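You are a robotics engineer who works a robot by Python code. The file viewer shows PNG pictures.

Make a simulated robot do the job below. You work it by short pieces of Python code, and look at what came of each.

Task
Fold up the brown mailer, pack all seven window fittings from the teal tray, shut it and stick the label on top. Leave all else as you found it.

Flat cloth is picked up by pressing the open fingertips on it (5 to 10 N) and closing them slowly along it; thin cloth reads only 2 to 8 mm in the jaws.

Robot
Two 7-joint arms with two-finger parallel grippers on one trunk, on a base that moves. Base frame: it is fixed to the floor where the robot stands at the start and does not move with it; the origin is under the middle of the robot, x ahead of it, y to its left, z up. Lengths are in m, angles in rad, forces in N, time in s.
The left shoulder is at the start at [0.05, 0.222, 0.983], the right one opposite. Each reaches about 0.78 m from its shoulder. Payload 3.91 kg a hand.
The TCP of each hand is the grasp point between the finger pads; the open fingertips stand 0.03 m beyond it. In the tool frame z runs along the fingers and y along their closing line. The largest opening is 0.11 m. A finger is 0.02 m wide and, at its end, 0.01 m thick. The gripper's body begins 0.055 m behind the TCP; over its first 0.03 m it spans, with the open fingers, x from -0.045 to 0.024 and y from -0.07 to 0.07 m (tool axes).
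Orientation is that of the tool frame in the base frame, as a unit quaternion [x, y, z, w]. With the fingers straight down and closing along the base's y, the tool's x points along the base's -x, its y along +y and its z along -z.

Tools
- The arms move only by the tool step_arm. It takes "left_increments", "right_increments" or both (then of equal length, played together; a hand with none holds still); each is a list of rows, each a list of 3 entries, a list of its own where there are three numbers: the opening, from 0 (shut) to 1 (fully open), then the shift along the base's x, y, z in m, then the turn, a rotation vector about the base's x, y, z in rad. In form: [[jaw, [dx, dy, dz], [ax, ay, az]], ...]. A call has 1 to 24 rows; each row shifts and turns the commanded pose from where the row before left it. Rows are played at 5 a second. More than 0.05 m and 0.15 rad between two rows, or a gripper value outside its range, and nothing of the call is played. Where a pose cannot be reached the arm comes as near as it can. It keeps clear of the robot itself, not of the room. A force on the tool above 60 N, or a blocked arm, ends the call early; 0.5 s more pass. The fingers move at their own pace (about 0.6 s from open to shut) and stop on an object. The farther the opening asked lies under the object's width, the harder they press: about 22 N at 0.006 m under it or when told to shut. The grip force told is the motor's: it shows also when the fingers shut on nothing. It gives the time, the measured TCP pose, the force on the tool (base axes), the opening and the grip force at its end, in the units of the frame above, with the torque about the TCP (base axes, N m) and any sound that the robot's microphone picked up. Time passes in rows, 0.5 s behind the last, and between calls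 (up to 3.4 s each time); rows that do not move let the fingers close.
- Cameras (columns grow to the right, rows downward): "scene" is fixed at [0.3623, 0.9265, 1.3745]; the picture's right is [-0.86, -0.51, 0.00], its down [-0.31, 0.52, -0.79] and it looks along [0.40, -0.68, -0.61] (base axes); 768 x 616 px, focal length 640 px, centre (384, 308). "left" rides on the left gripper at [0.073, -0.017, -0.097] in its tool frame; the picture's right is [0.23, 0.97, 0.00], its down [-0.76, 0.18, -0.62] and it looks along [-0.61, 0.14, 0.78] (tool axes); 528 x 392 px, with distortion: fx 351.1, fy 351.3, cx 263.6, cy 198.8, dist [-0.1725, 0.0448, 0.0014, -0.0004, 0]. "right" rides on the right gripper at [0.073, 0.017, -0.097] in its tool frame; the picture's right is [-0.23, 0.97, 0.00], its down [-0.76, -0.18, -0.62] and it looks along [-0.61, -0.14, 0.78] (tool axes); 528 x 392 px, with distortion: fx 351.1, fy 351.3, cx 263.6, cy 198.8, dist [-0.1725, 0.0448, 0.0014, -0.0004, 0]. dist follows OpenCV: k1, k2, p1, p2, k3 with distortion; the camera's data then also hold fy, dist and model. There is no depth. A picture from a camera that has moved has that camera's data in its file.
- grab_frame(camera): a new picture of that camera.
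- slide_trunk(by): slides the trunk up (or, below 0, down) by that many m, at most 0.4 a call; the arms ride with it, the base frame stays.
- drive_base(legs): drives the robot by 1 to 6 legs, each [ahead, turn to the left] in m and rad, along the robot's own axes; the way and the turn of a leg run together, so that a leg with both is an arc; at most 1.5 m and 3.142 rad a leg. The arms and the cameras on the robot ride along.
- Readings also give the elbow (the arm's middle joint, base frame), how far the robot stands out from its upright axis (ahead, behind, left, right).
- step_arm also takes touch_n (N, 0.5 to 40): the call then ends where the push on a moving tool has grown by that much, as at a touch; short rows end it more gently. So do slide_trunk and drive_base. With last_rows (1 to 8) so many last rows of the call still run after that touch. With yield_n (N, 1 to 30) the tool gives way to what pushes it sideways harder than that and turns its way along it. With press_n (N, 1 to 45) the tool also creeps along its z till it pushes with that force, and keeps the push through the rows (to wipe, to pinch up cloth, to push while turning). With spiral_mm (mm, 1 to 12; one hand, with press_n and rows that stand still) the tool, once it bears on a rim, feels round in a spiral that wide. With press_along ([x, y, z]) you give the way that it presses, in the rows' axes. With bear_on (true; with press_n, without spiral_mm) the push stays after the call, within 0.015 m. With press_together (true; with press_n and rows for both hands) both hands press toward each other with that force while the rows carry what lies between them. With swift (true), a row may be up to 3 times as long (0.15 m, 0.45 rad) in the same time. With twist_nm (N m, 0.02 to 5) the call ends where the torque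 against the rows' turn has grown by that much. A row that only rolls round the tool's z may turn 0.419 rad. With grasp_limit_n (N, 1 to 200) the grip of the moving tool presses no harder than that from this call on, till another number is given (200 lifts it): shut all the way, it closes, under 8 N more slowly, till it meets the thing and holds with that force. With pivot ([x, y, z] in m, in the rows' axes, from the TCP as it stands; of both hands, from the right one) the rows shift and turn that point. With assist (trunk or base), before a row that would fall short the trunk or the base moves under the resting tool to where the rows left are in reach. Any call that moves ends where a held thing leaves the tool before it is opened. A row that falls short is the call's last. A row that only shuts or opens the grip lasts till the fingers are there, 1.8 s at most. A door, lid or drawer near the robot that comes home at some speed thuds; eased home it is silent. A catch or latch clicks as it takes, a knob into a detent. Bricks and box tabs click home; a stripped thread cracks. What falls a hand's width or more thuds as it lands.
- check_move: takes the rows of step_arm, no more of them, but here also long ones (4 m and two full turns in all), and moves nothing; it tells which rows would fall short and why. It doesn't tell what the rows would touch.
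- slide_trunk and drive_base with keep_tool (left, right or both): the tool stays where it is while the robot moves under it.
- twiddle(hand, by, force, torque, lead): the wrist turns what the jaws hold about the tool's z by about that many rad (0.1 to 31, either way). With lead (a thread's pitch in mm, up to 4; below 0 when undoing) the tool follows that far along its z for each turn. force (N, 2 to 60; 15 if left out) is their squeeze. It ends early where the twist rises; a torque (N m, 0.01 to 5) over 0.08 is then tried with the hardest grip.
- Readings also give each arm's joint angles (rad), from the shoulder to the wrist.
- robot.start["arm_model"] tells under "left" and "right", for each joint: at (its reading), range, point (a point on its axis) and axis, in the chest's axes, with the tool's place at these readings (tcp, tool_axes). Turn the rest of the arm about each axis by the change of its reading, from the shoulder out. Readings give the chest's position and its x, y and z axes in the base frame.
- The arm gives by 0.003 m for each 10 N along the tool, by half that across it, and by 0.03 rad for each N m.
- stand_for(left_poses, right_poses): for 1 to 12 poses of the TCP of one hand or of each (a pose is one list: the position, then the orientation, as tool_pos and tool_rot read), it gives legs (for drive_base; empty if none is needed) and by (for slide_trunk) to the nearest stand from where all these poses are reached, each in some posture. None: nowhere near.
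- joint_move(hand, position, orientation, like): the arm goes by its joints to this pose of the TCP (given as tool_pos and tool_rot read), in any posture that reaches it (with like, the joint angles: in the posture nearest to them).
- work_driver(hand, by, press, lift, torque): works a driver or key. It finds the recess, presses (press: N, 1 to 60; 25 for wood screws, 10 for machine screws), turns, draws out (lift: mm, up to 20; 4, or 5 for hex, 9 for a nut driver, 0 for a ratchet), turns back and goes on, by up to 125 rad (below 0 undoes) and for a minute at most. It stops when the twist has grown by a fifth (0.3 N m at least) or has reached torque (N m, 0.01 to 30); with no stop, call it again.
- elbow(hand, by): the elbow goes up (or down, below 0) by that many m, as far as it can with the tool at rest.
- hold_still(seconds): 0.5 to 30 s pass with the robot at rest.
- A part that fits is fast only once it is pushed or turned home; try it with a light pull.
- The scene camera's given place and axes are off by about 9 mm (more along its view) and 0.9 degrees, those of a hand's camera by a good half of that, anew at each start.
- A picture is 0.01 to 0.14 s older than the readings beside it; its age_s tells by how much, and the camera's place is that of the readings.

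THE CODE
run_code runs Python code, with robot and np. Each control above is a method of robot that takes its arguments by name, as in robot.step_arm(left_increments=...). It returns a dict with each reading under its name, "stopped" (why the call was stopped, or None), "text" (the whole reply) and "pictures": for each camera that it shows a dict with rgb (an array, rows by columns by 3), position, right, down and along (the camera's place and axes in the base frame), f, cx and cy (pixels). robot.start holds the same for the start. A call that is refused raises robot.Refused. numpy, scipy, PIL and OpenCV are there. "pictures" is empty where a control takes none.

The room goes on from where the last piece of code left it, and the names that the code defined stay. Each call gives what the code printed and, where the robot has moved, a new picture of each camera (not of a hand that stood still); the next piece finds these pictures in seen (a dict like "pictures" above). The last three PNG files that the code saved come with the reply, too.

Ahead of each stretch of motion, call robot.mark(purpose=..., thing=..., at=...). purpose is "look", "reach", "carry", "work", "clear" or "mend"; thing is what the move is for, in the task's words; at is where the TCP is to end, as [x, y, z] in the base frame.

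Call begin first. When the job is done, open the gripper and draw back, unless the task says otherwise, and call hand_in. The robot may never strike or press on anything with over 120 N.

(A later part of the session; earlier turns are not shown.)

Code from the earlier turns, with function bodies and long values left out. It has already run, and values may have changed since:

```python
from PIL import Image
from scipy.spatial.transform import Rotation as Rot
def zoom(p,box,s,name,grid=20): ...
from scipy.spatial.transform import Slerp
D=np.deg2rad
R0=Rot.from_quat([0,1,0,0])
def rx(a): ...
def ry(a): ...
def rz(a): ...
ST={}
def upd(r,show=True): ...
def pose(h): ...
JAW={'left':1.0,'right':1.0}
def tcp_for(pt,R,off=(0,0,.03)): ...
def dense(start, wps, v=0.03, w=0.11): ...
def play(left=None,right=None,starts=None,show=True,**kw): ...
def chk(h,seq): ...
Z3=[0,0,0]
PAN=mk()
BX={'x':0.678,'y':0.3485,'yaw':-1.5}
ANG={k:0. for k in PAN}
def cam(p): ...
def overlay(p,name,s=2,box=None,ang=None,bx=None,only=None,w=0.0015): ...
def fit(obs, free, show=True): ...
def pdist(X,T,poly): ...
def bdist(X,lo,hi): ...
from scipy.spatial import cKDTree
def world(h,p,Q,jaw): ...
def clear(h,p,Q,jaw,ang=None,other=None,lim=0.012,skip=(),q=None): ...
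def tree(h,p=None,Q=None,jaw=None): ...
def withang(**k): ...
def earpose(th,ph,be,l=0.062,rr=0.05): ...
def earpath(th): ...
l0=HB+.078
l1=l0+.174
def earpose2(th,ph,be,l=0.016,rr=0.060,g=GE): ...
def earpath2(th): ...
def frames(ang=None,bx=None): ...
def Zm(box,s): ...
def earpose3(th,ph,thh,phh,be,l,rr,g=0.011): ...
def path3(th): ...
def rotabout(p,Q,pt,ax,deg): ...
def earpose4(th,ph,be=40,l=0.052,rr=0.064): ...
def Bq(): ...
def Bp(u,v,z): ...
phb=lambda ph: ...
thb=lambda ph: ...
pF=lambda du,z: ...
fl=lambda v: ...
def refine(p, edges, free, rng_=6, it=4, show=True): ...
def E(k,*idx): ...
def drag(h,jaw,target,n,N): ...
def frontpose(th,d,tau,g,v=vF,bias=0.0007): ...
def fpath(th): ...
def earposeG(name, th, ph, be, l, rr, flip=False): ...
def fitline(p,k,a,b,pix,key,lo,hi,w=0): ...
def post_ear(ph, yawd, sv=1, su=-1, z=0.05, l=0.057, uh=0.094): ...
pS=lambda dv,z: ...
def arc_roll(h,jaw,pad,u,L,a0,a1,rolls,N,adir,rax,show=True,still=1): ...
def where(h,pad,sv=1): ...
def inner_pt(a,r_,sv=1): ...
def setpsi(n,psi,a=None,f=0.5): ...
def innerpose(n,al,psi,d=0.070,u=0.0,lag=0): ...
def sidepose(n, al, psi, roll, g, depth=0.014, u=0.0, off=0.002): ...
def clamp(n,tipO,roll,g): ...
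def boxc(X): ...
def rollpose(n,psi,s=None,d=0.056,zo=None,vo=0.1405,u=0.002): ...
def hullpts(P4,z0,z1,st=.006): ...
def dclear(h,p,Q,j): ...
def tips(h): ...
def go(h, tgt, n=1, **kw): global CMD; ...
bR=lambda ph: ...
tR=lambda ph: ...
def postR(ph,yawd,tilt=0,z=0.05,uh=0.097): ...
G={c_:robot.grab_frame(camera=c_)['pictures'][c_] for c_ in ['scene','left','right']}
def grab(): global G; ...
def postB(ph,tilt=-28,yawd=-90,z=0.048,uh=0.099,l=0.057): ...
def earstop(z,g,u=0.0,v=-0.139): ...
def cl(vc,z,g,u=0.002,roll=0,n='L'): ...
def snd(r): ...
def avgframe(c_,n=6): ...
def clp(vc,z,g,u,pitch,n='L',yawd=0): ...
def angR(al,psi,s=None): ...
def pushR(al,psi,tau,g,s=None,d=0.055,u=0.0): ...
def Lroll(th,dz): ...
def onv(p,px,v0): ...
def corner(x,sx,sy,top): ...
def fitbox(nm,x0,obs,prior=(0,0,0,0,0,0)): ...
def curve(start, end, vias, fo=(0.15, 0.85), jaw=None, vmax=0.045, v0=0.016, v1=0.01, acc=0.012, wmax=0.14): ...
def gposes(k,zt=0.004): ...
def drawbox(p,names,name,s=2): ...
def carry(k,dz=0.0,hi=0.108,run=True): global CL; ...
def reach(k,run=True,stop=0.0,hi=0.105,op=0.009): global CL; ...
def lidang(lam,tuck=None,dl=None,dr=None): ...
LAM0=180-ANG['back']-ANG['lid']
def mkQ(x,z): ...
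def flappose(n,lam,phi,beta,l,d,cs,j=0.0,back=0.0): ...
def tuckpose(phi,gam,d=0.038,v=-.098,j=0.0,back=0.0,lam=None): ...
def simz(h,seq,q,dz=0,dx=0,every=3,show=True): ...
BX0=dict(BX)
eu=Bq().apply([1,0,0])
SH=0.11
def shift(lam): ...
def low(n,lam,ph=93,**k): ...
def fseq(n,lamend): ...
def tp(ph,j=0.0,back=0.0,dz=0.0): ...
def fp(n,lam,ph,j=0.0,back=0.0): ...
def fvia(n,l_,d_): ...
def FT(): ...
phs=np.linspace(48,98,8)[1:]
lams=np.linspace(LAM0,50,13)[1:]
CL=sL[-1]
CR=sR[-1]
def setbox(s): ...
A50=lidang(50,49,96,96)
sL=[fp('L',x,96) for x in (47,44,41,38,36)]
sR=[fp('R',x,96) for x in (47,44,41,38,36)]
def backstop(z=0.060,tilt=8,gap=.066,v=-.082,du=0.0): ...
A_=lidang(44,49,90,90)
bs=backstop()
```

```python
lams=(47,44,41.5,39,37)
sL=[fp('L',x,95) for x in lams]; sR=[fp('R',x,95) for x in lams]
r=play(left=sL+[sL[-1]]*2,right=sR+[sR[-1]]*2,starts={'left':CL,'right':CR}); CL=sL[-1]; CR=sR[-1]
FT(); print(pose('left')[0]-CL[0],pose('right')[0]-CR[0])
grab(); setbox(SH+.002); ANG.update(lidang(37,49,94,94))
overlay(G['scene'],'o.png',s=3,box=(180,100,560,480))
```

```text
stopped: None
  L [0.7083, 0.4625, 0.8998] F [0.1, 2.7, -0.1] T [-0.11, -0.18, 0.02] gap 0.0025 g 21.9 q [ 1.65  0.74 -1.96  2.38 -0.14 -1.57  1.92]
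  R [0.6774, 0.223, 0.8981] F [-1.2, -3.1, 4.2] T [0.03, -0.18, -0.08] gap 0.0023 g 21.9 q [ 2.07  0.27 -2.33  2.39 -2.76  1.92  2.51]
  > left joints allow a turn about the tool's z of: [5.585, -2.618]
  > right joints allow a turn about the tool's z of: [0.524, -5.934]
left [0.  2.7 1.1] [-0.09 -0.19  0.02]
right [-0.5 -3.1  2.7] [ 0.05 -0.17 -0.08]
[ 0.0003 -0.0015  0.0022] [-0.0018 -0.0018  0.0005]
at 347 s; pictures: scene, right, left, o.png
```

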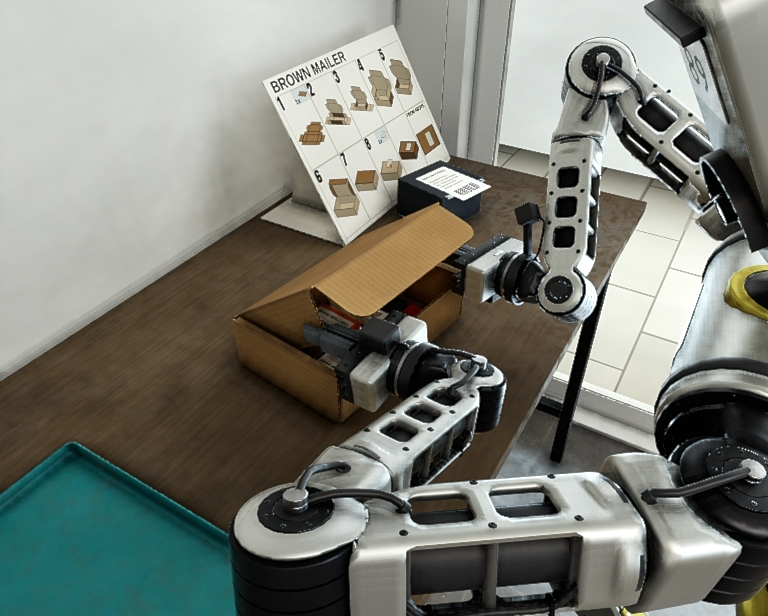

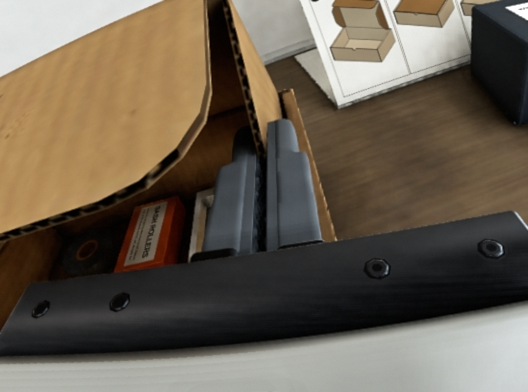

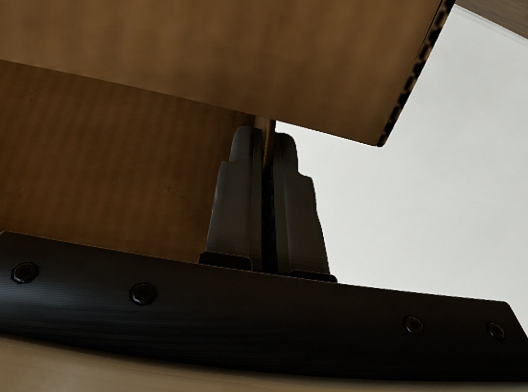

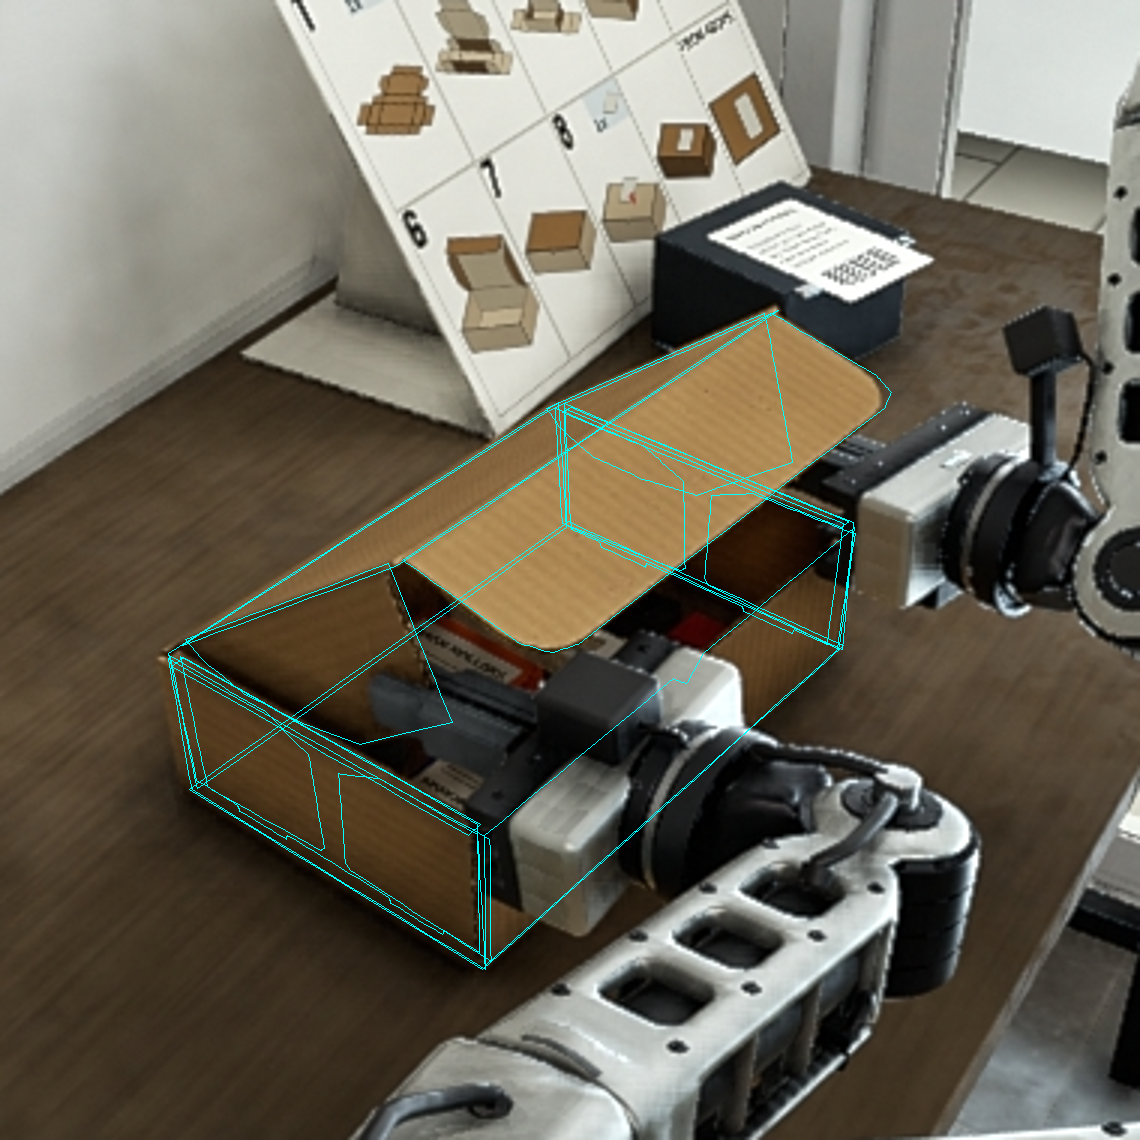

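```python
DX=-0.055
def tuckpost(lam,phi,d=0.052,tilt=22,v=-.078,gap=0.0,off=0.0):
    T=frames(lidang(lam,phi))['tuck'];Q=Bq()*ry(-tilt)*R0;n=Q.inv().apply(T[:3,2]);rr=.003
    c_=np.array([np.sign(n[0])*(.010-rr),0,.03-rr])+rr*n
    return tcp_for((T@np.array([l1+d,v,-.0015-off,1]))[:3],Q,c_),Q,gap/.11
def viaseq(st,wps,**k): return dense(st,wps,**k)
A_=lidang(43,49,90,90); A2=lidang(37,49,90,90)
stR=(CR[0]+[DX,0,0],CR[1],.2); stL=(CL[0]+[DX,0,0],CL[1],.2)
print(boxc(stR[0]+stR[1].apply([0,0,.03])),boxc(stL[0]+stL[1].apply([0,0,.03])))
def QR_(t): return Bq()*ry(-t)*rz(180)*R0
bs=backstop(tilt=13,z=.062)
wR=[(tcp_for(Bp(-.095,-.140,.118),QR_(66)),QR_(66),.15,3),(tcp_for(Bp(-.075,-.185,.125),QR_(42)),QR_(42),.15,3),(tcp_for(Bp(0.02,-.195,.135),QR_(24)),QR_(24),.3,3),(tcp_for(Bp(.105,-.16,.125),QR_(15)),QR_(15),.5,3),(bs[0]+[0.008,0,.045],bs[1],bs[2],2),(*bs,2)]
sR=dense(stR,wR)
for i,s_ in enumerate(sR):
    c=clear('right',*s_,ang=A_,lim=.012)+clear('right',*s_,ang=A2,lim=.012)
    if c: print(i,c)
simz('right',sR,np.array(ST['right_joint angles']),0,DX,every=2)
def QL_(t): return Bq()*ry(-t)*R0
tg=tuckpost(43,49,off=.012)
wL=[(tcp_for(Bp(-.135,.125,.128),QL_(66)),QL_(66),.1,3),(tcp_for(Bp(-.145,.09,.185),QL_(45)),QL_(45),0,3),(tcp_for(Bp(-.115,0,.222),QL_(30)),QL_(30),0,3),(*tg,3)]
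sL=dense(stL,wL)
for i,s_ in enumerate(sL):
    c=clear('left',*s_,ang=A_,lim=.012)+clear('left',*s_,ang=A2,lim=.012)
    if c: print(i,c)
simz('left',sL+[tuckpost(40,75),tuckpost(34,100),tuckpost(22,100),tuckpost(16,95)],np.array(ST['left_joint angles']),0,DX,every=2)
```

```text
[-0.0851 -0.1292  0.1154] [-0.0881  0.1146  0.1154]
6 ['body/tuck 2', 'body/tuck 11']
7 ['body/tuck 2']
8 ['body/lid 5', 'body/tuck 7', 'body/dustR 11']
11 ['cam/card 3', 'cam/card 3']
15 ['f+/back 4', 'f+/lid 4', 'f+/earBR 9', 'f+/sideR 10', 'f+/spineR 11', 'f+/innerR 11', 'f+/dustR 5', 'f-/back 4', 'f-/lid 4', 'f+/back 4', 'f+/lid 4', 'f+/earBR 9', 'f+/sideR 10', 'f+/spineR 11', 'f+/innerR 11', 'f+/dustR 5', 'f-/back 4', 'f-/lid 4']
   0 [0.621 0.221 0.902] [ 2.14  0.35 -2.28  2.43 -2.66  1.78  2.42] 0.0 0.0 elb [0.48 0.04 1.12]
   2 [0.615 0.214 0.91 ] [ 2.25  0.5  -2.19  2.45 -2.42  1.53  2.2 ] 0.0 0.0 elb [ 0.45 -0.01  1.14]
   4 [0.629 0.181 0.922] [ 2.35  0.72 -2.14  2.33 -2.07  1.27  1.81] 0.0 0.0 elb [ 0.41 -0.06  1.14]
   6 [0.67  0.158 0.932] [ 2.32  0.76 -2.1   2.03 -1.71  1.21  1.38] 0.0 0.0 elb [ 0.41 -0.07  1.13]
   8 [0.737 0.142 0.942] [ 2.18  0.63 -2.02  1.55 -1.43  1.28  0.98] 0.0 0.0 elb [ 0.44 -0.04  1.12]
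   10 [0.799 0.157 0.937] [ 2.03  0.4  -1.97  1.06 -1.31  1.36  0.73] 0.0 0.0 elb [0.49 0.02 1.1 ]
   12 [0.844 0.203 0.925] [ 1.85  0.01 -1.93  0.35 -1.25  1.5   0.44] 0.0 0.0 elb [0.52 0.14 1.06]
   14 [0.854 0.241 0.894] [ 1.76 -0.15 -1.94  0.14 -1.25  1.47  0.4 ] 0.005 0.03 elb [0.52 0.19 1.03]
   15 [0.85  0.241 0.871] [ 1.72 -0.15 -1.94  0.14 -1.25  1.45  0.41] 0.002 0.01 elb [0.52 0.19 1.02]
right dz 0 margin 0.06 err 0.0184
11 ['f+/tuck 11', 'f-/tuck 11']
   0 [0.639 0.47  0.905] [ 1.72  0.81 -1.92  2.46  0.06 -1.51  1.84] 0.0 0.0 elb [0.46 0.77 1.01]
   2 [0.611 0.482 0.92 ] [ 1.86  0.89 -1.76  2.49  0.57 -1.42  1.63] 0.011 0.03 elb [0.44 0.79 1.04]
   4 [0.605 0.459 0.964] [ 2.01  0.8  -1.59  2.38  1.09 -1.46  1.5 ] 0.0 0.0 elb [0.44 0.77 1.08]
   6 [0.61  0.416 1.   ] [ 2.08  0.6  -1.5   2.09  1.43 -1.54  1.39] 0.0 0.0 elb [0.46 0.72 1.11]
   8 [0.626 0.353 1.028] [ 2.1   0.33 -1.46  1.71  1.6  -1.62  1.28] 0.0 0.0 elb [0.49 0.64 1.13]
   10 [0.645 0.298 1.02 ] [ 2.07  0.12 -1.48  1.43  1.64 -1.63  1.2 ] 0.0 0.0 elb [0.5  0.58 1.13]
   12 [0.644 0.272 0.968] [ 1.98  0.05 -1.53  1.42  1.6  -1.57  1.26] 0.0 0.0 elb [0.51 0.56 1.1 ]
   14 [0.645 0.272 0.897] [ 1.87  0.06 -1.62  1.52  1.5  -1.47  1.34] 0.0 0.0 elb [0.52 0.57 1.07]
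   15 [0.64  0.273 0.88 ] [ 1.85  0.07 -1.64  1.56  1.47 -1.45  1.38] 0.0 0.0 elb [0.52 0.57 1.06]
left dz 0 margin 0.02 err 0.0164
at 347 s; pictures: none, as the robot has not moved
```

```python
DX=-0.075
stR=(CR[0]+[DX,0,0],CR[1],.2); stL=(CL[0]+[DX,0,0],CL[1],.2)
QH=Bq()*ry(-16)*rx(18)*rz(-90)*R0
def hold(z,v=-.1435,u=.03): return tcp_for(Bp(u,v,z),QH),QH,0.0
sl=Slerp([0,1],Rot.concatenate([QR_(50),QH]))
Qa=sl([.45])[0]
wR=[(tcp_for(Bp(-.095,-.165,.118),QR_(66)),QR_(66),.1,3),(tcp_for(Bp(-.07,-.205,.120),QR_(50)),QR_(50),0,2),(tcp_for(Bp(-.02,-.19,.115),Qa),Qa,0),(*hold(.100,-.155),),(*hold(.090),1)]
sR=dense(stR,wR,v=.04,w=.14)
for i,s_ in enumerate(sR):
    c=clear('right',*s_,ang=A_,lim=.012)+clear('right',*s_,ang=A2,lim=.012)
    if c: print(i,c)
print(clear('right',*hold(.081),ang=A_,lim=.02),[dclear('right',*s_) for s_ in sR if dclear('right',*s_)])
simz('right',sR,np.array(ST['right_joint angles']),0,DX,every=3)
VP=-.02
tg=tuckpost(43,49,off=.012,v=VP)
wL=[(tcp_for(Bp(-.135,.118,.135),QL_(66)),QL_(66),.1,3),(tcp_for(Bp(-.142,.09,.19),QL_(45)),QL_(45),0,3),(tcp_for(Bp(-.112,0.03,.220),QL_(30)),QL_(30),0,2),(*tg,2)]
sL=dense(stL,wL,v=.04,w=.14)
for i,s_ in enumerate(sL):
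    c=clear('left',*s_,ang=A_,lim=.012)+clear('left',*s_,ang=A2,lim=.012)
    if c: print(i,c)
work=[tuckpost(40,75,v=VP),tuckpost(34,100,v=VP),tuckpost(22,100,v=VP),tuckpost(17,95,v=VP)]
simz('left',sL+work,np.array(ST['left_joint angles']),0,DX,every=3)
Wr=world('right',*hold(.081)); ot=cKDTree(np.vstack(list(Wr.values())))
print([clear('left',*s_,ang=lidang(*lp,90,90),other=ot,skip=('tuck',),lim=.02) for s_,lp in zip(work,((40,75),(34,100),(22,100),(17,95)))])
```

```text
18 ['f+/sideR 11', 'f+/spineR 11', 'f+/dustR 6', 'f-/sideR 9', 'f-/spineR 9', 'f-/innerR 10', 'f-/dustR 6', 'f+/sideR 11', 'f+/spineR 11', 'f+/dustR 6', 'f-/sideR 9', 'f-/spineR 9', 'f-/innerR 10', 'f-/dustR 6']
['f+/lid 18', 'f+/earBR 8', 'f+/sideR 3', 'f+/spineR 3', 'f+/innerR 5', 'f+/dustR 6', 'f-/earBR 8', 'f-/sideR 0', 'f-/spineR 0', 'f-/innerR 2', 'f-/dustR 6', 'body/lid 19', 'body/dustR 19'] []
   0 [0.607 0.213 0.902] [ 2.15  0.37 -2.31  2.42 -2.69  1.75  2.41] 0.0 0.0 elb [0.46 0.03 1.13]
   3 [0.624 0.167 0.915] [ 2.37  0.71 -2.29  2.36 -2.31  1.25  1.95] 0.0 0.0 elb [ 0.39 -0.06  1.14]
   6 [0.654 0.145 0.919] [ 2.43  0.82 -2.33  2.18 -2.04  0.97  1.37] 0.0 0.0 elb [ 0.36 -0.09  1.13]
   9 [0.682 0.145 0.918] [ 2.41  0.83 -2.34  2.01 -1.79  0.78  0.76] 0.0 0.0 elb [ 0.37 -0.09  1.13]
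   12 [0.709 0.153 0.915] [ 2.28  0.79 -2.24  1.79 -1.44  0.78  0.06] 0.0 0.0 elb [ 0.39 -0.08  1.12]
   15 [0.737 0.163 0.91 ] [ 2.12  0.69 -2.09  1.51 -1.19  0.95 -0.56] 0.0 0.0 elb [ 0.42 -0.05  1.1 ]
   18 [0.757 0.182 0.897] [ 2.01  0.56 -2.03  1.29 -1.1   1.08 -0.88] 0.0 0.0 elb [ 0.45 -0.02  1.09]
right dz 0 margin 0.07 err 0.0
9 ['f+/tuck 11', 'f-/tuck 11']
   0 [0.625 0.468 0.907] [ 1.73  0.8  -1.91  2.44  0.07 -1.49  1.84] 0.0 0.0 elb [0.44 0.77 1.01]
   3 [0.608 0.465 0.949] [ 1.98  0.83 -1.71  2.39  0.84 -1.38  1.56] 0.0 0.0 elb [0.42 0.77 1.07]
   6 [0.619 0.415 1.009] [ 2.09  0.56 -1.54  1.94  1.47 -1.5   1.27] 0.0 0.0 elb [0.45 0.71 1.11]
   9 [0.662 0.328 1.017] [ 2.05  0.16 -1.52  1.32  1.67 -1.61  1.05] 0.0 0.0 elb [0.48 0.59 1.12]
   12 [0.653 0.33  0.897] [ 1.87  0.23 -1.64  1.58  1.5  -1.43  1.24] 0.0 0.0 elb [0.5  0.62 1.07]
   13 [0.648 0.33  0.883] [ 1.86  0.24 -1.66  1.62  1.48 -1.42  1.27] 0.0 0.0 elb [0.5  0.62 1.06]
left dz 0 margin 0.05 err 0.0
[[], [], ['f+/front 8', 'f-/front 8'], ['f+/front -1', 'f-/front -1']]
at 347 s; pictures: none, as the robot has not moved
```

```python
robot.mark(purpose='clear',thing='dust flaps of the brown mailer',at=fl(stR[0]))
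r=upd(robot.step_arm(left_increments=[[.2,Z3,Z3]],right_increments=[[.2,Z3,Z3]]),False); JAW.update(left=.2,right=.2)
r=upd(robot.drive_base(legs=[[-0.075,0.0]]))
print(ST['robot x, y, heading'],pose('left')[0]-stL[0],pose('right')[0]-stR[0])
grab(); b0=dict(BX); BX['y']+=.002; BX['x']-=.002; ANG.update(lidang(41,49,88,88))
refine(G['scene'],E('tuck',2,3,4,6)+E('lid',3)+E('sideL',3,2),['x','y','lid'],rng_=8,it=5); print(b0,'lam',180-ANG['back']-ANG['lid'])
overlay(G['scene'],'o.png',s=3,box=(180,100,560,480))
```

```text
stopped: None
  L [0.633, 0.4632, 0.8967] F [0.4, -0.8, -0.4] T [-0.02, -0.02, -0.01] gap 0.0221 g 0.1 q [ 1.65  0.74 -1.96  2.38 -0.14 -1.57  1.92]
  R [0.6025, 0.2245, 0.8996] F [0.1, 0.4, -0.4] T [-0.01, 0.0, 0.01] gap 0.0222 g 0.0 q [ 2.07  0.27 -2.33  2.39 -2.76  1.92  2.51]
[0.1684, 0.3475, -0.01] [-0.     -0.0008 -0.0009] [-0.0017 -0.0003  0.002 ]
{'x': 0.7432, 'y': 0.3395, 'lid': 51.6295} 1 med 0.0
{'x': np.float64(0.7550161405081727), 'y': np.float64(0.33618728429120226), 'yaw': -7.6, 'z': 0, 'roll': 0, 'pitch': 0} lam 40.97048425306036
at 349 s; pictures: scene, right, left, o.png
```

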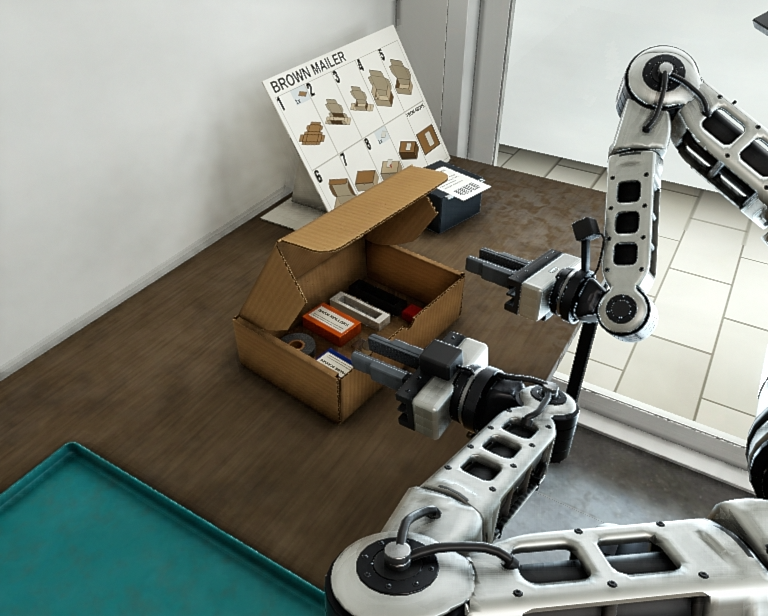

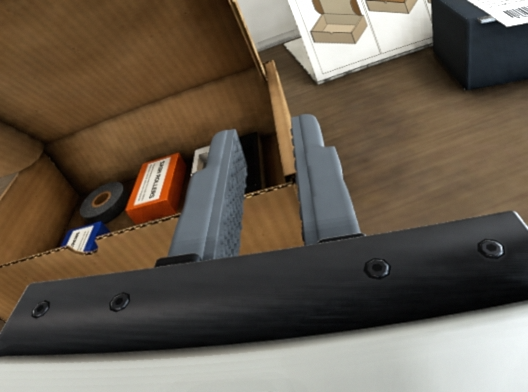

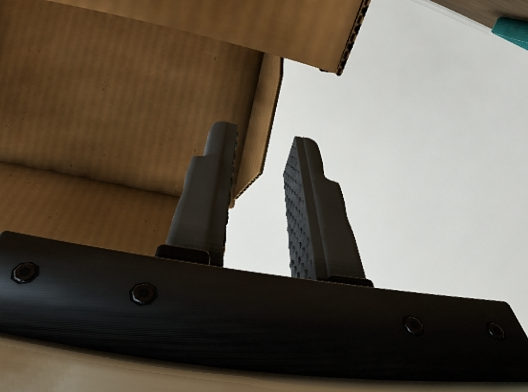

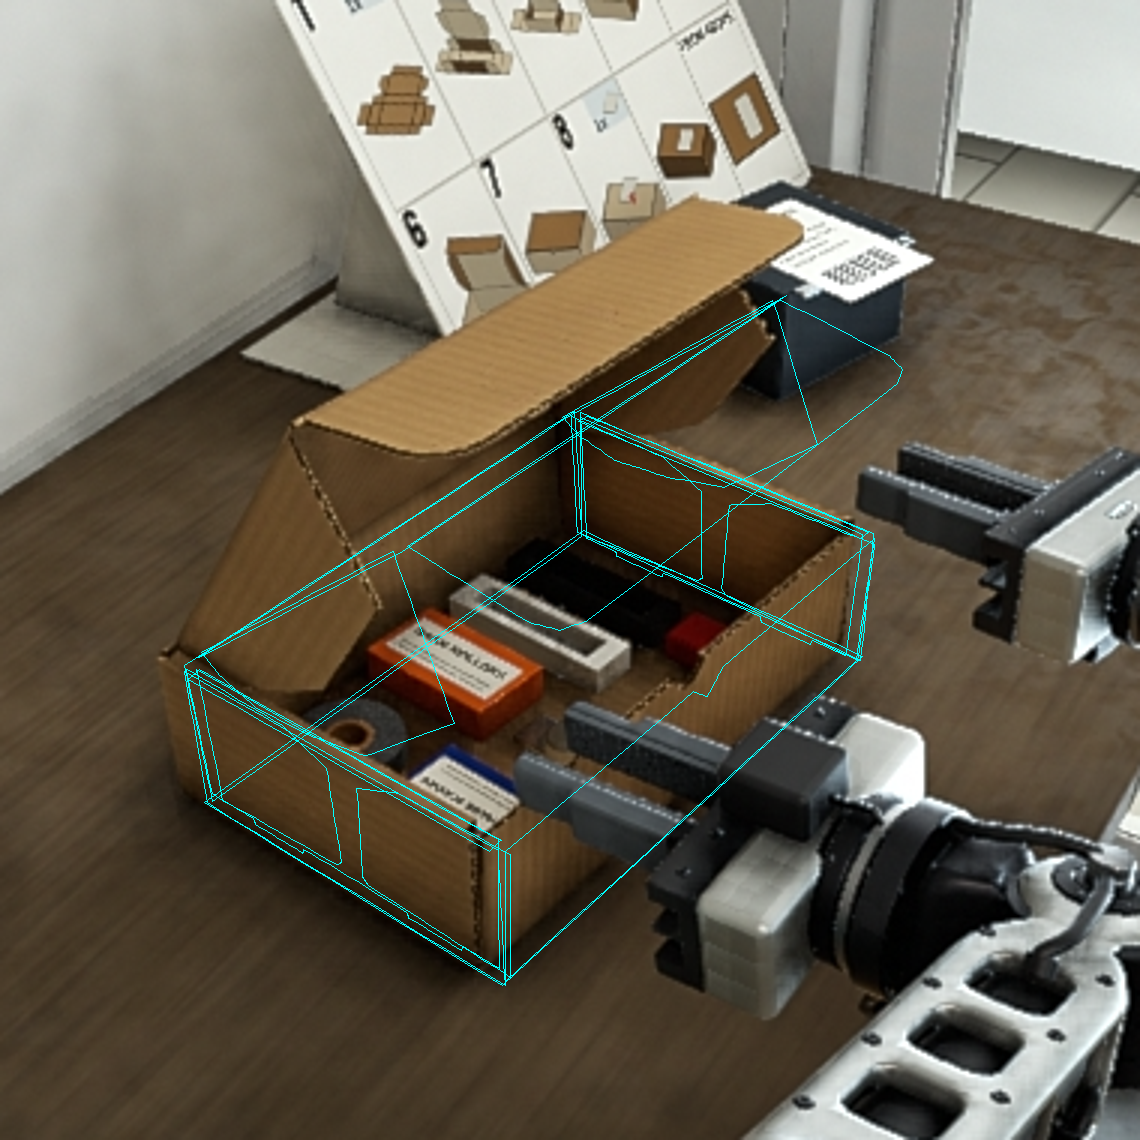

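```python
import inspect
BX.update(b0)
print(BX, ANG)
```

```text
{'x': np.float64(0.7550161405081727), 'y': np.float64(0.33618728429120226), 'yaw': -7.6, 'z': 0, 'roll': 0, 'pitch': 0} {'base': 0.0, 'front': 87.5, 'back': 87.4, 'lid': 51.62951574693963, 'tuck': 49, 'earFL': 90, 'earBL': 90, 'sideL': 90, 'spineL': 85, 'innerL': 95, 'dustL': 88, 'earFR': 90, 'earBR': 90, 'sideR': 90, 'spineR': 88, 'innerR': 92, 'dustR': 88}
at 349 s; pictures: none, as the robot has not moved
```

```python
G={c_:avgframe(c_,5) for c_ in ['scene','left','right']}
for k,v in PAN.items(): print(k,v[0],v[1],v[2],np.round(v[3],4).tolist())
print(l0,l1)
ANG['lid']=180-ANG['back']-62
overlay(G['scene'],'a.png',s=2)
Image.fromarray(G['left']['rgb']).resize((1056,784),Image.BICUBIC).save('b.png')
Image.fromarray(G['right']['rgb']).resize((1056,784),Image.BICUBIC).save('c.png')
```

```text
base None None None [[-0.0895, -0.138], [0.0895, -0.138], [0.0895, 0.138], [-0.0895, 0.138]]
front base (-0.0895, 0) (0, 1, 0) [[-0.0895, -0.1345], [-0.1655, -0.1345], [-0.1655, -0.011], [-0.1555, 0.0], [-0.1655, 0.011], [-0.1655, 0.1345], [-0.0895, 0.1345]]
back base (0.0895, 0) (0, -1, 0) [[0.0895, -0.1345], [0.1675, -0.1345], [0.1675, 0.1345], [0.0895, 0.1345]]
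lid back (0.16749999999999998, 0) (0, -1, 0) [[0.1675, -0.126], [0.3415, -0.126], [0.3415, 0.126], [0.1675, 0.126]]
tuck lid (0.34149999999999997, 0) (0, -1, 0) [[0.3415, -0.122], [0.3995, -0.122], [0.4105, -0.117], [0.4145, -0.106], [0.4145, 0.106], [0.4105, 0.117], [0.3995, 0.122], [0.3415, 0.122]]
earFL front (0, 0.1345) (1, 0, 0) [[-0.0915, 0.1345], [-0.0915, 0.215], [-0.0945, 0.218], [-0.1475, 0.218], [-0.1595, 0.194], [-0.1635, 0.1345]]
earBL back (0, 0.1345) (1, 0, 0) [[0.0925, 0.1345], [0.0925, 0.215], [0.0955, 0.218], [0.1485, 0.218], [0.1605, 0.194], [0.1645, 0.1345]]
sideL base (0, 0.138) (1, 0, 0) [[-0.0895, 0.138], [-0.0895, 0.215], [0.0895, 0.215], [0.0895, 0.138]]
spineL sideL (0, 0.215) (1, 0, 0) [[-0.086, 0.215], [-0.086, 0.222], [0.086, 0.222], [0.086, 0.215]]
innerL spineL (0, 0.222) (1, 0, 0) [[-0.086, 0.222], [-0.083, 0.297], [-0.063, 0.297], [-0.062, 0.3], [-0.032, 0.3], [-0.031, 0.297], [0.031, 0.297], [0.032, 0.3], [0.062, 0.3], [0.063, 0.297], [0.083, 0.297], [0.086, 0.222]]
dustL lid (0, 0.126) (1, 0, 0) [[0.1695, 0.126], [0.1725, 0.138], [0.1855, 0.158], [0.2125, 0.178], [0.2435, 0.195], [0.3115, 0.195], [0.3345, 0.126]]
earFR front (0, -0.1345) (-1, 0, 0) [[-0.0915, -0.1345], [-0.0915, -0.215], [-0.0945, -0.218], [-0.1475, -0.218], [-0.1595, -0.194], [-0.1635, -0.1345]]
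earBR back (0, -0.1345) (-1, 0, 0) [[0.0925, -0.1345], [0.0925, -0.215], [0.0955, -0.218], [0.1485, -0.218], [0.1605, -0.194], [0.1645, -0.1345]]
sideR base (0, -0.138) (-1, 0, 0) [[-0.0895, -0.138], [-0.0895, -0.215], [0.0895, -0.215], [0.0895, -0.138]]
spineR sideR (0, -0.215) (-1, 0, 0) [[-0.086, -0.215], [-0.086, -0.222], [0.086, -0.222], [0.086, -0.215]]
innerR spineR (0, -0.222) (-1, 0, 0) [[-0.086, -0.222], [-0.083, -0.297], [-0.063, -0.297], [-0.062, -0.3], [-0.032, -0.3], [-0.031, -0.297], [0.031, -0.297], [0.032, -0.3], [0.062, -0.3], [0.063, -0.297], [0.083, -0.297], [0.086, -0.222]]
dustR lid (0, -0.126) (-1, 0, 0) [[0.1695, -0.126], [0.1725, -0.138], [0.1855, -0.158], [0.2125, -0.178], [0.2435, -0.195], [0.3115, -0.195], [0.3345, -0.126]]
0.16749999999999998 0.34149999999999997
at 349 s; pictures: a.png, b.png, c.png
```

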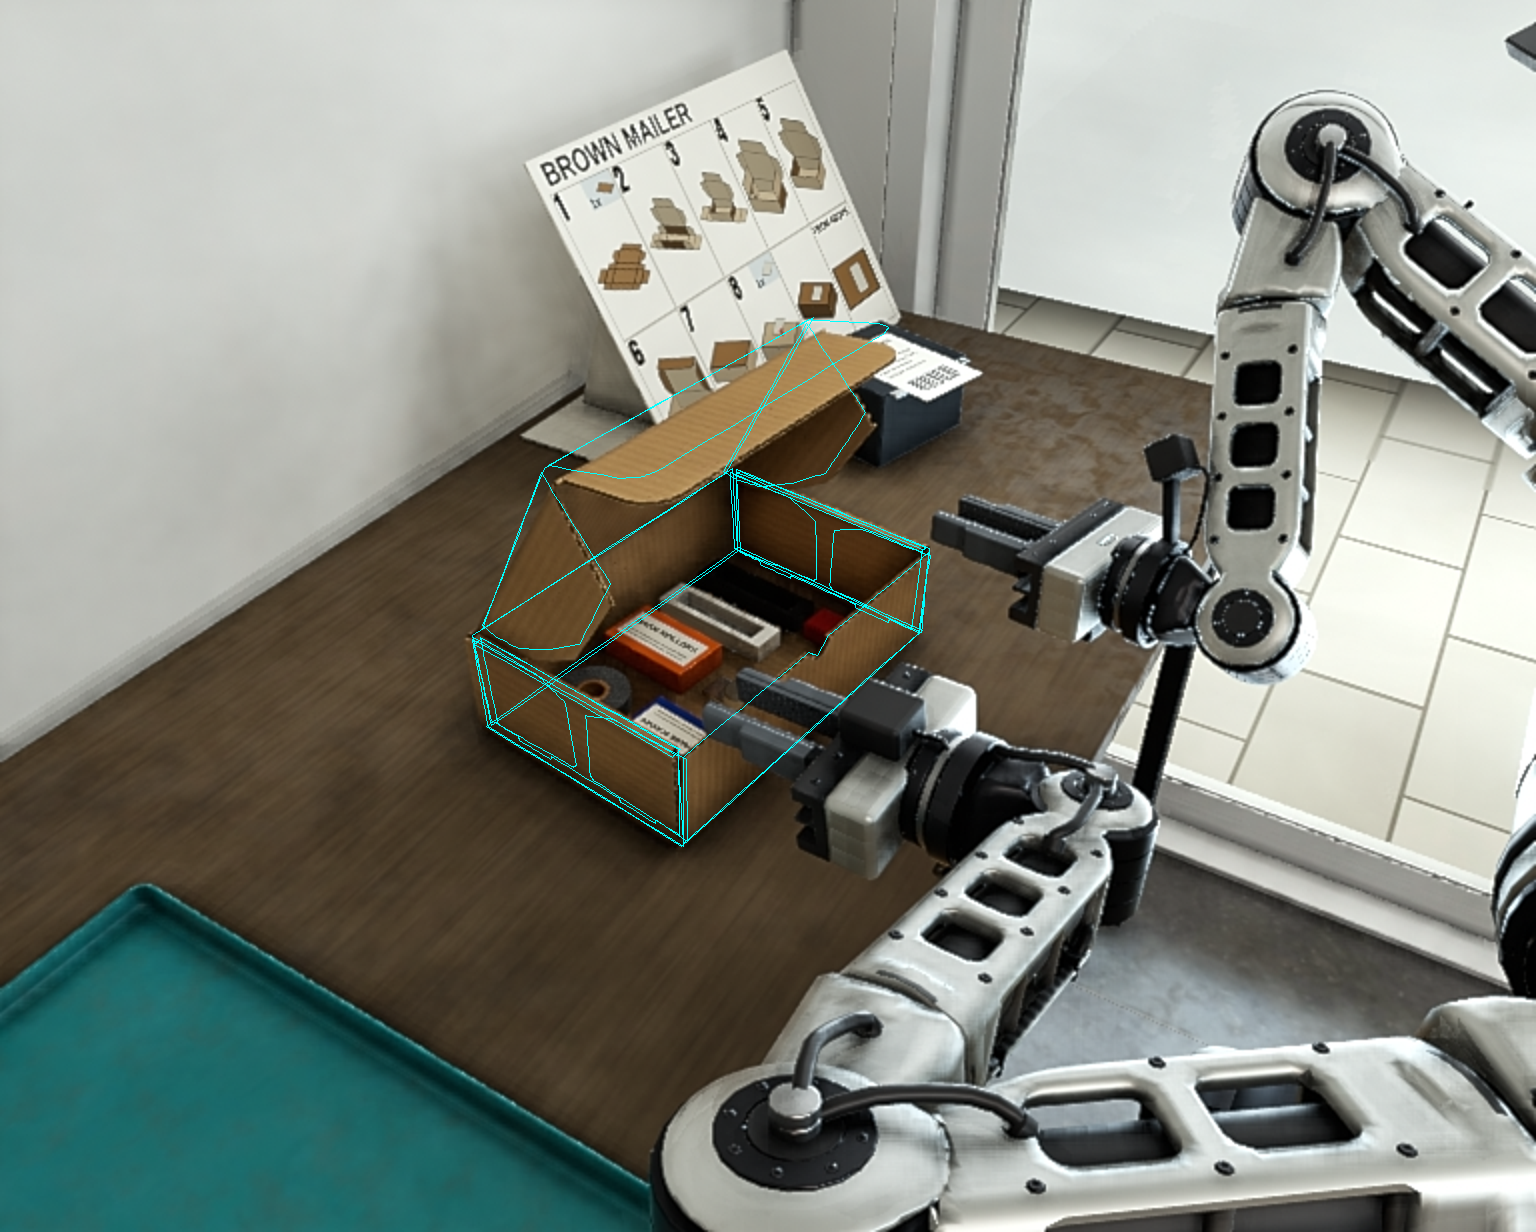

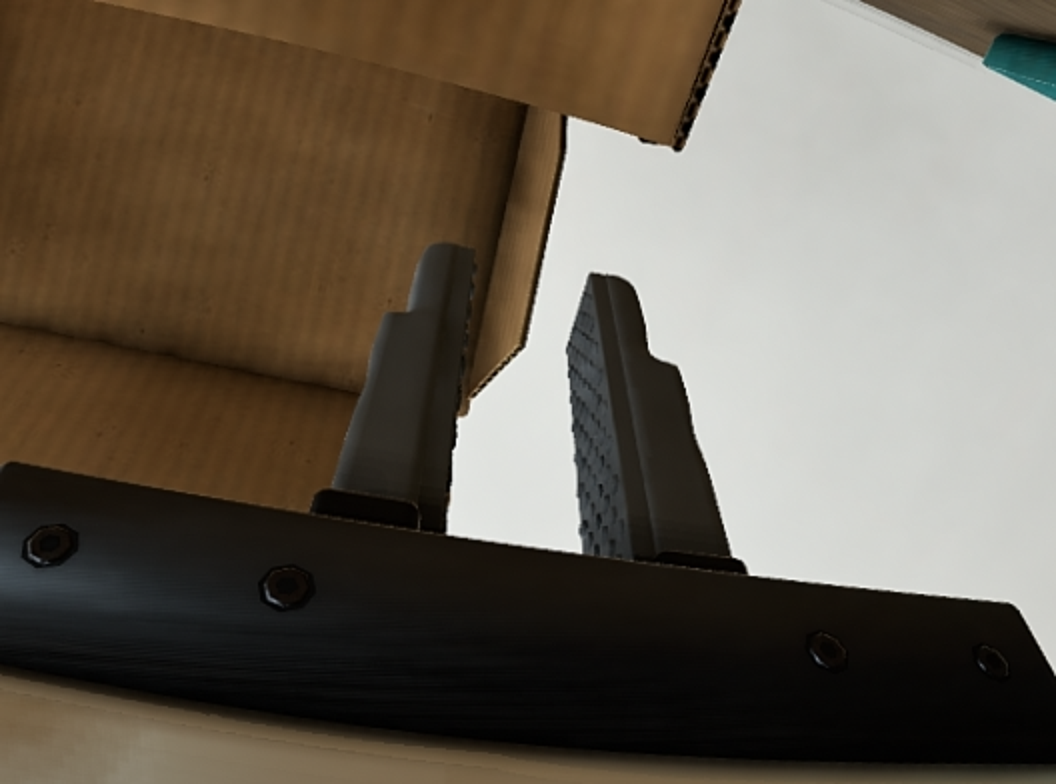

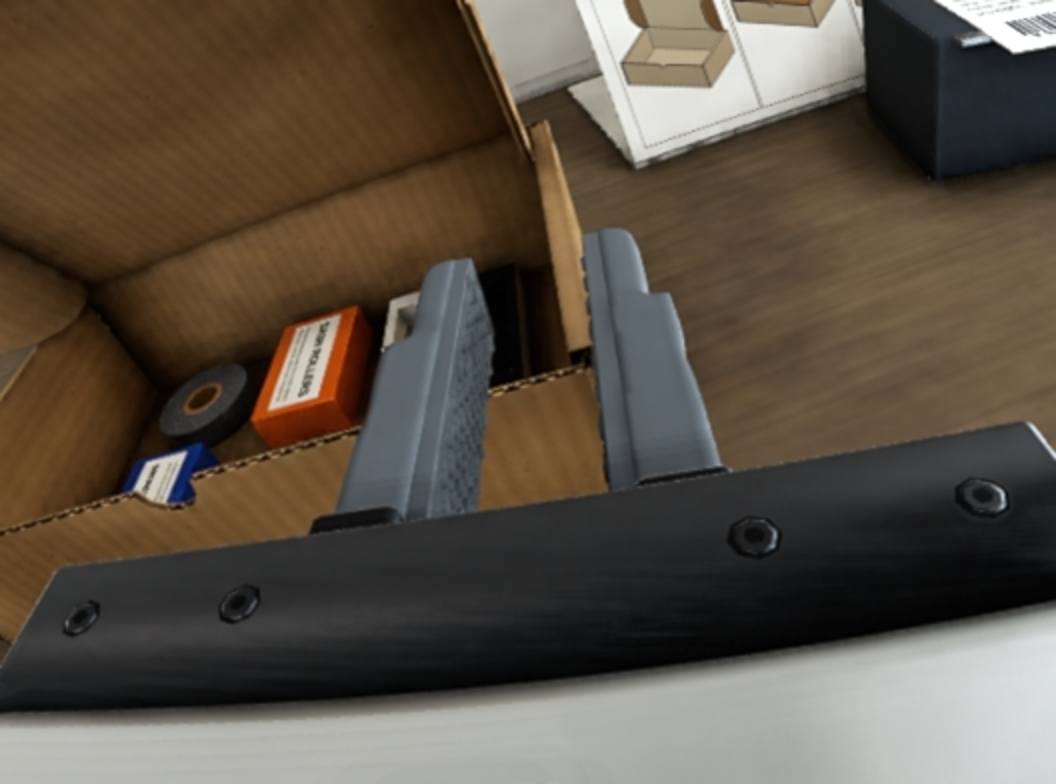

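```python
S=G['scene']
ANG['lid']=180-ANG['back']-56
zoom(S,(225,225,345,345),8,'a.png',10)
zoom(S,(345,150,465,290),8,'b.png',10)
zoom(G['right'],(200,0,330,130),7,'c.png',10)
```

```text
at 349 s; pictures: a.png, b.png, c.png
```

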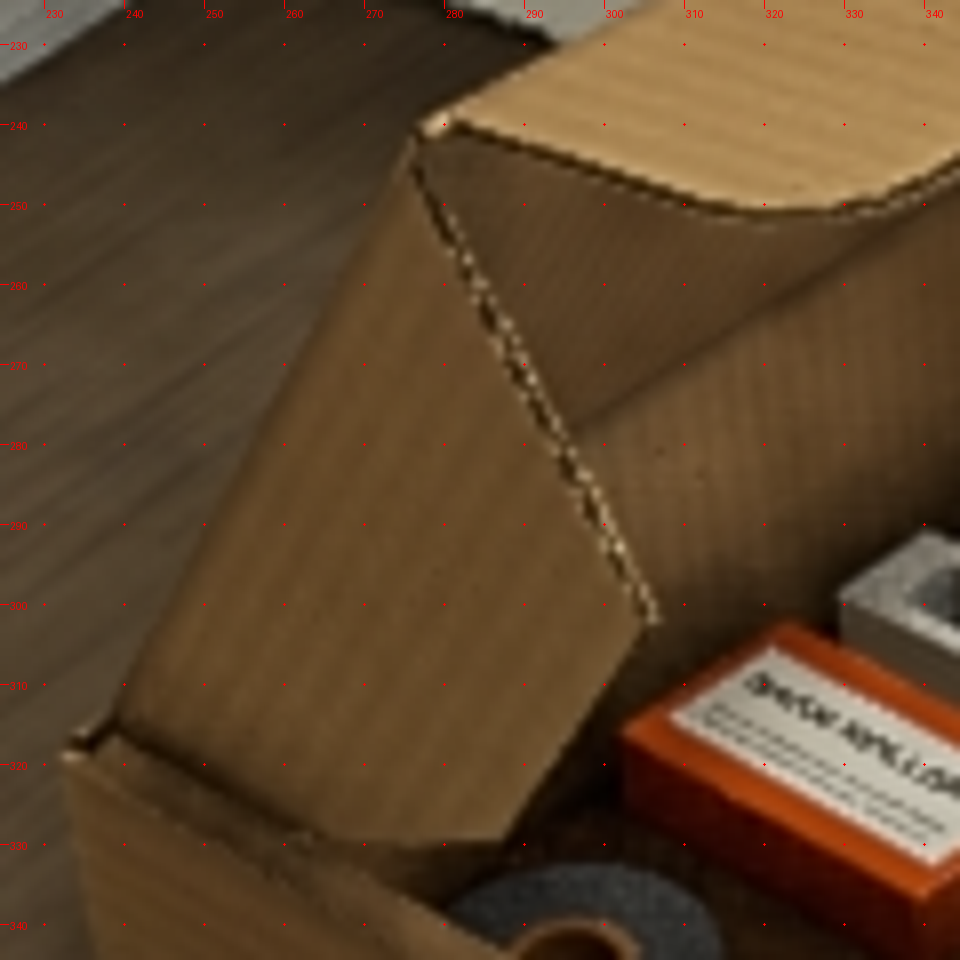

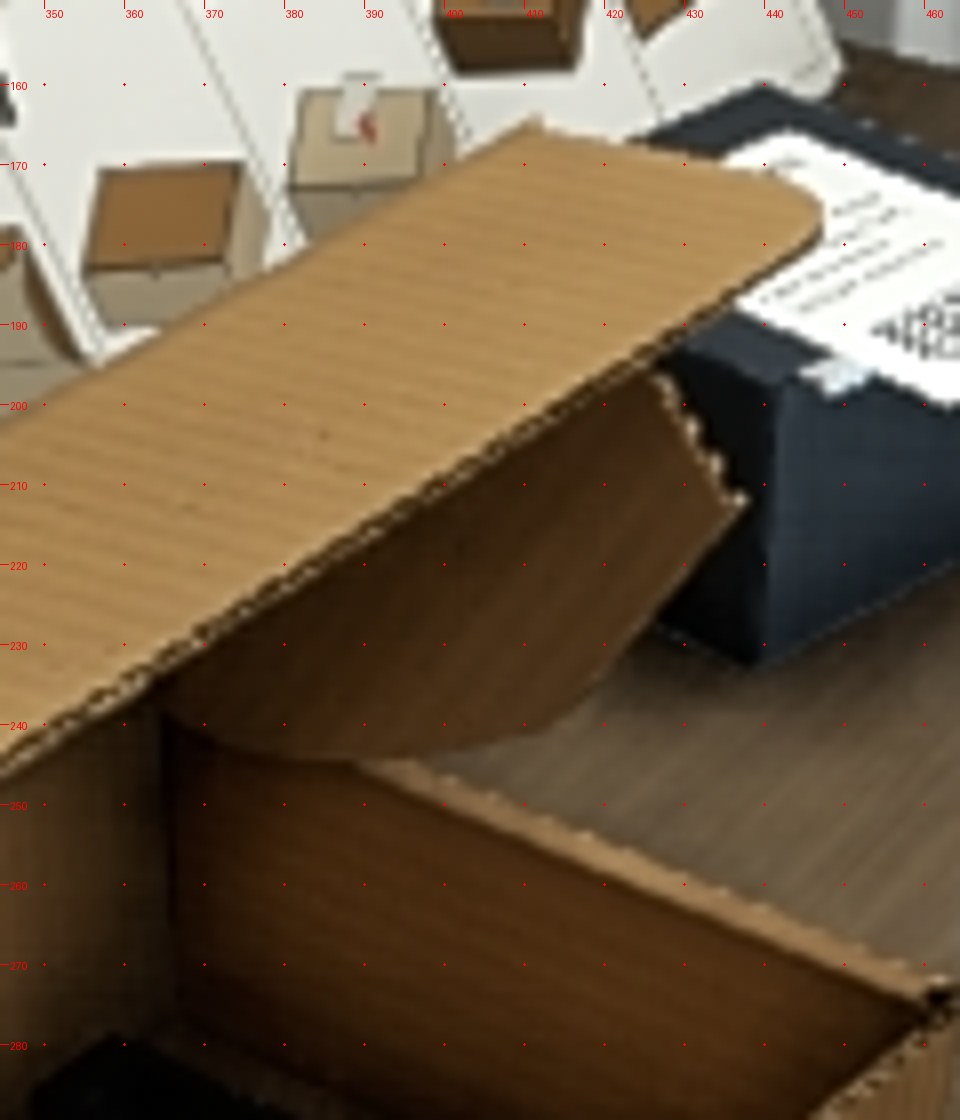

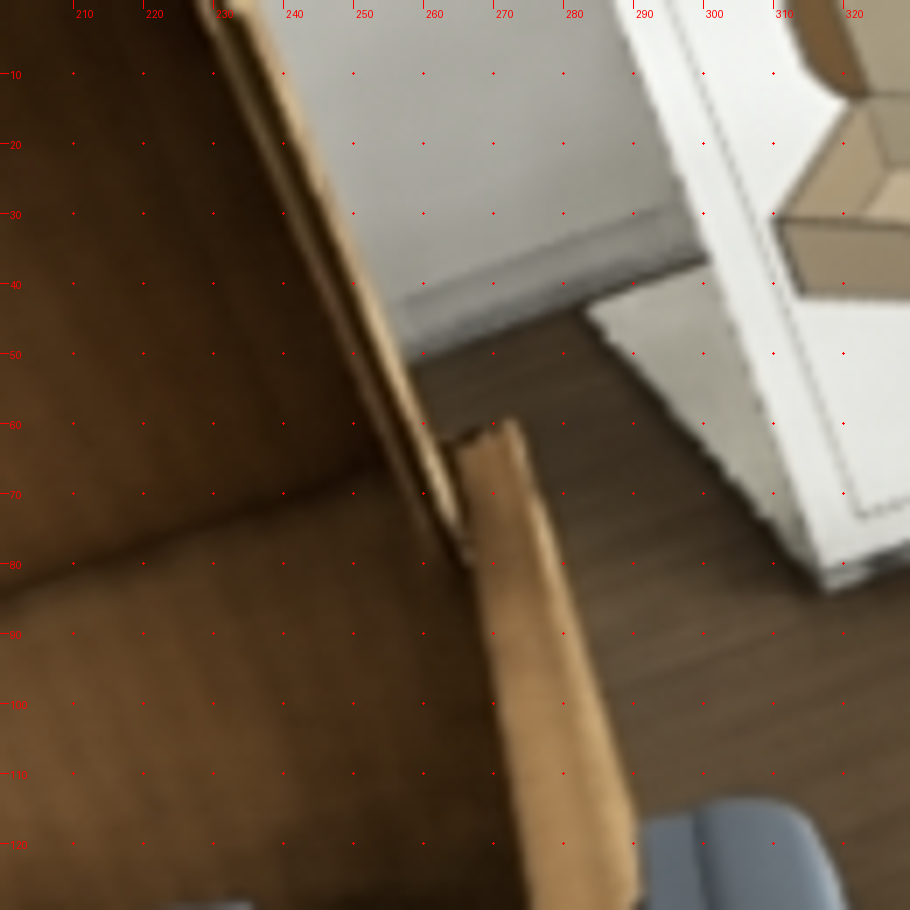

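```python
obs=[(S,'lid',(l1,.126,0),(277.5,241.0)),(S,'lid',(l1,-.126,-.001),(411.2,164.3)),
 (S,'dustL',(.3115,.195,0),(305.8,301.8)),(S,'dustL',(.2435,.195,-.0015),(287.5,329.5)),
 (S,'dustR',(.3115,-.195,.0015),(436.0,212.5)),(S,'dustR',(.2435,-.195,.0015),(413,240)),
 (S,'tuck',(.4145,-.106,-.0015),(447,178.5)),(S,'tuck',(.3995,.122,-.0015),(314,249.3))]
b1=dict(BX)
fit(obs,['lid','dustL','dustR','tuck'])
print('lam',180-ANG['back']-ANG['lid'])
overlay(S,'a.png',s=4,box=(215,145,485,435))
overlay(G['right'],'b.png',s=2)
overlay(G['left'],'c.png',s=2)
```

```text
{'lid': np.float64(34.3245), 'dustL': np.float64(84.9639), 'dustR': np.float64(87.8251), 'tuck': np.float64(52.7589)} res [-0.1 -1.2 -0.4 -1.7 -0.1 -0.7 -0.6 -0.6 -0.3  0.2  0.6  0.2  1.3 -1.3
  3.7  0.7]
lam 58.27549850467372
at 349 s; pictures: a.png, b.png, c.png
```

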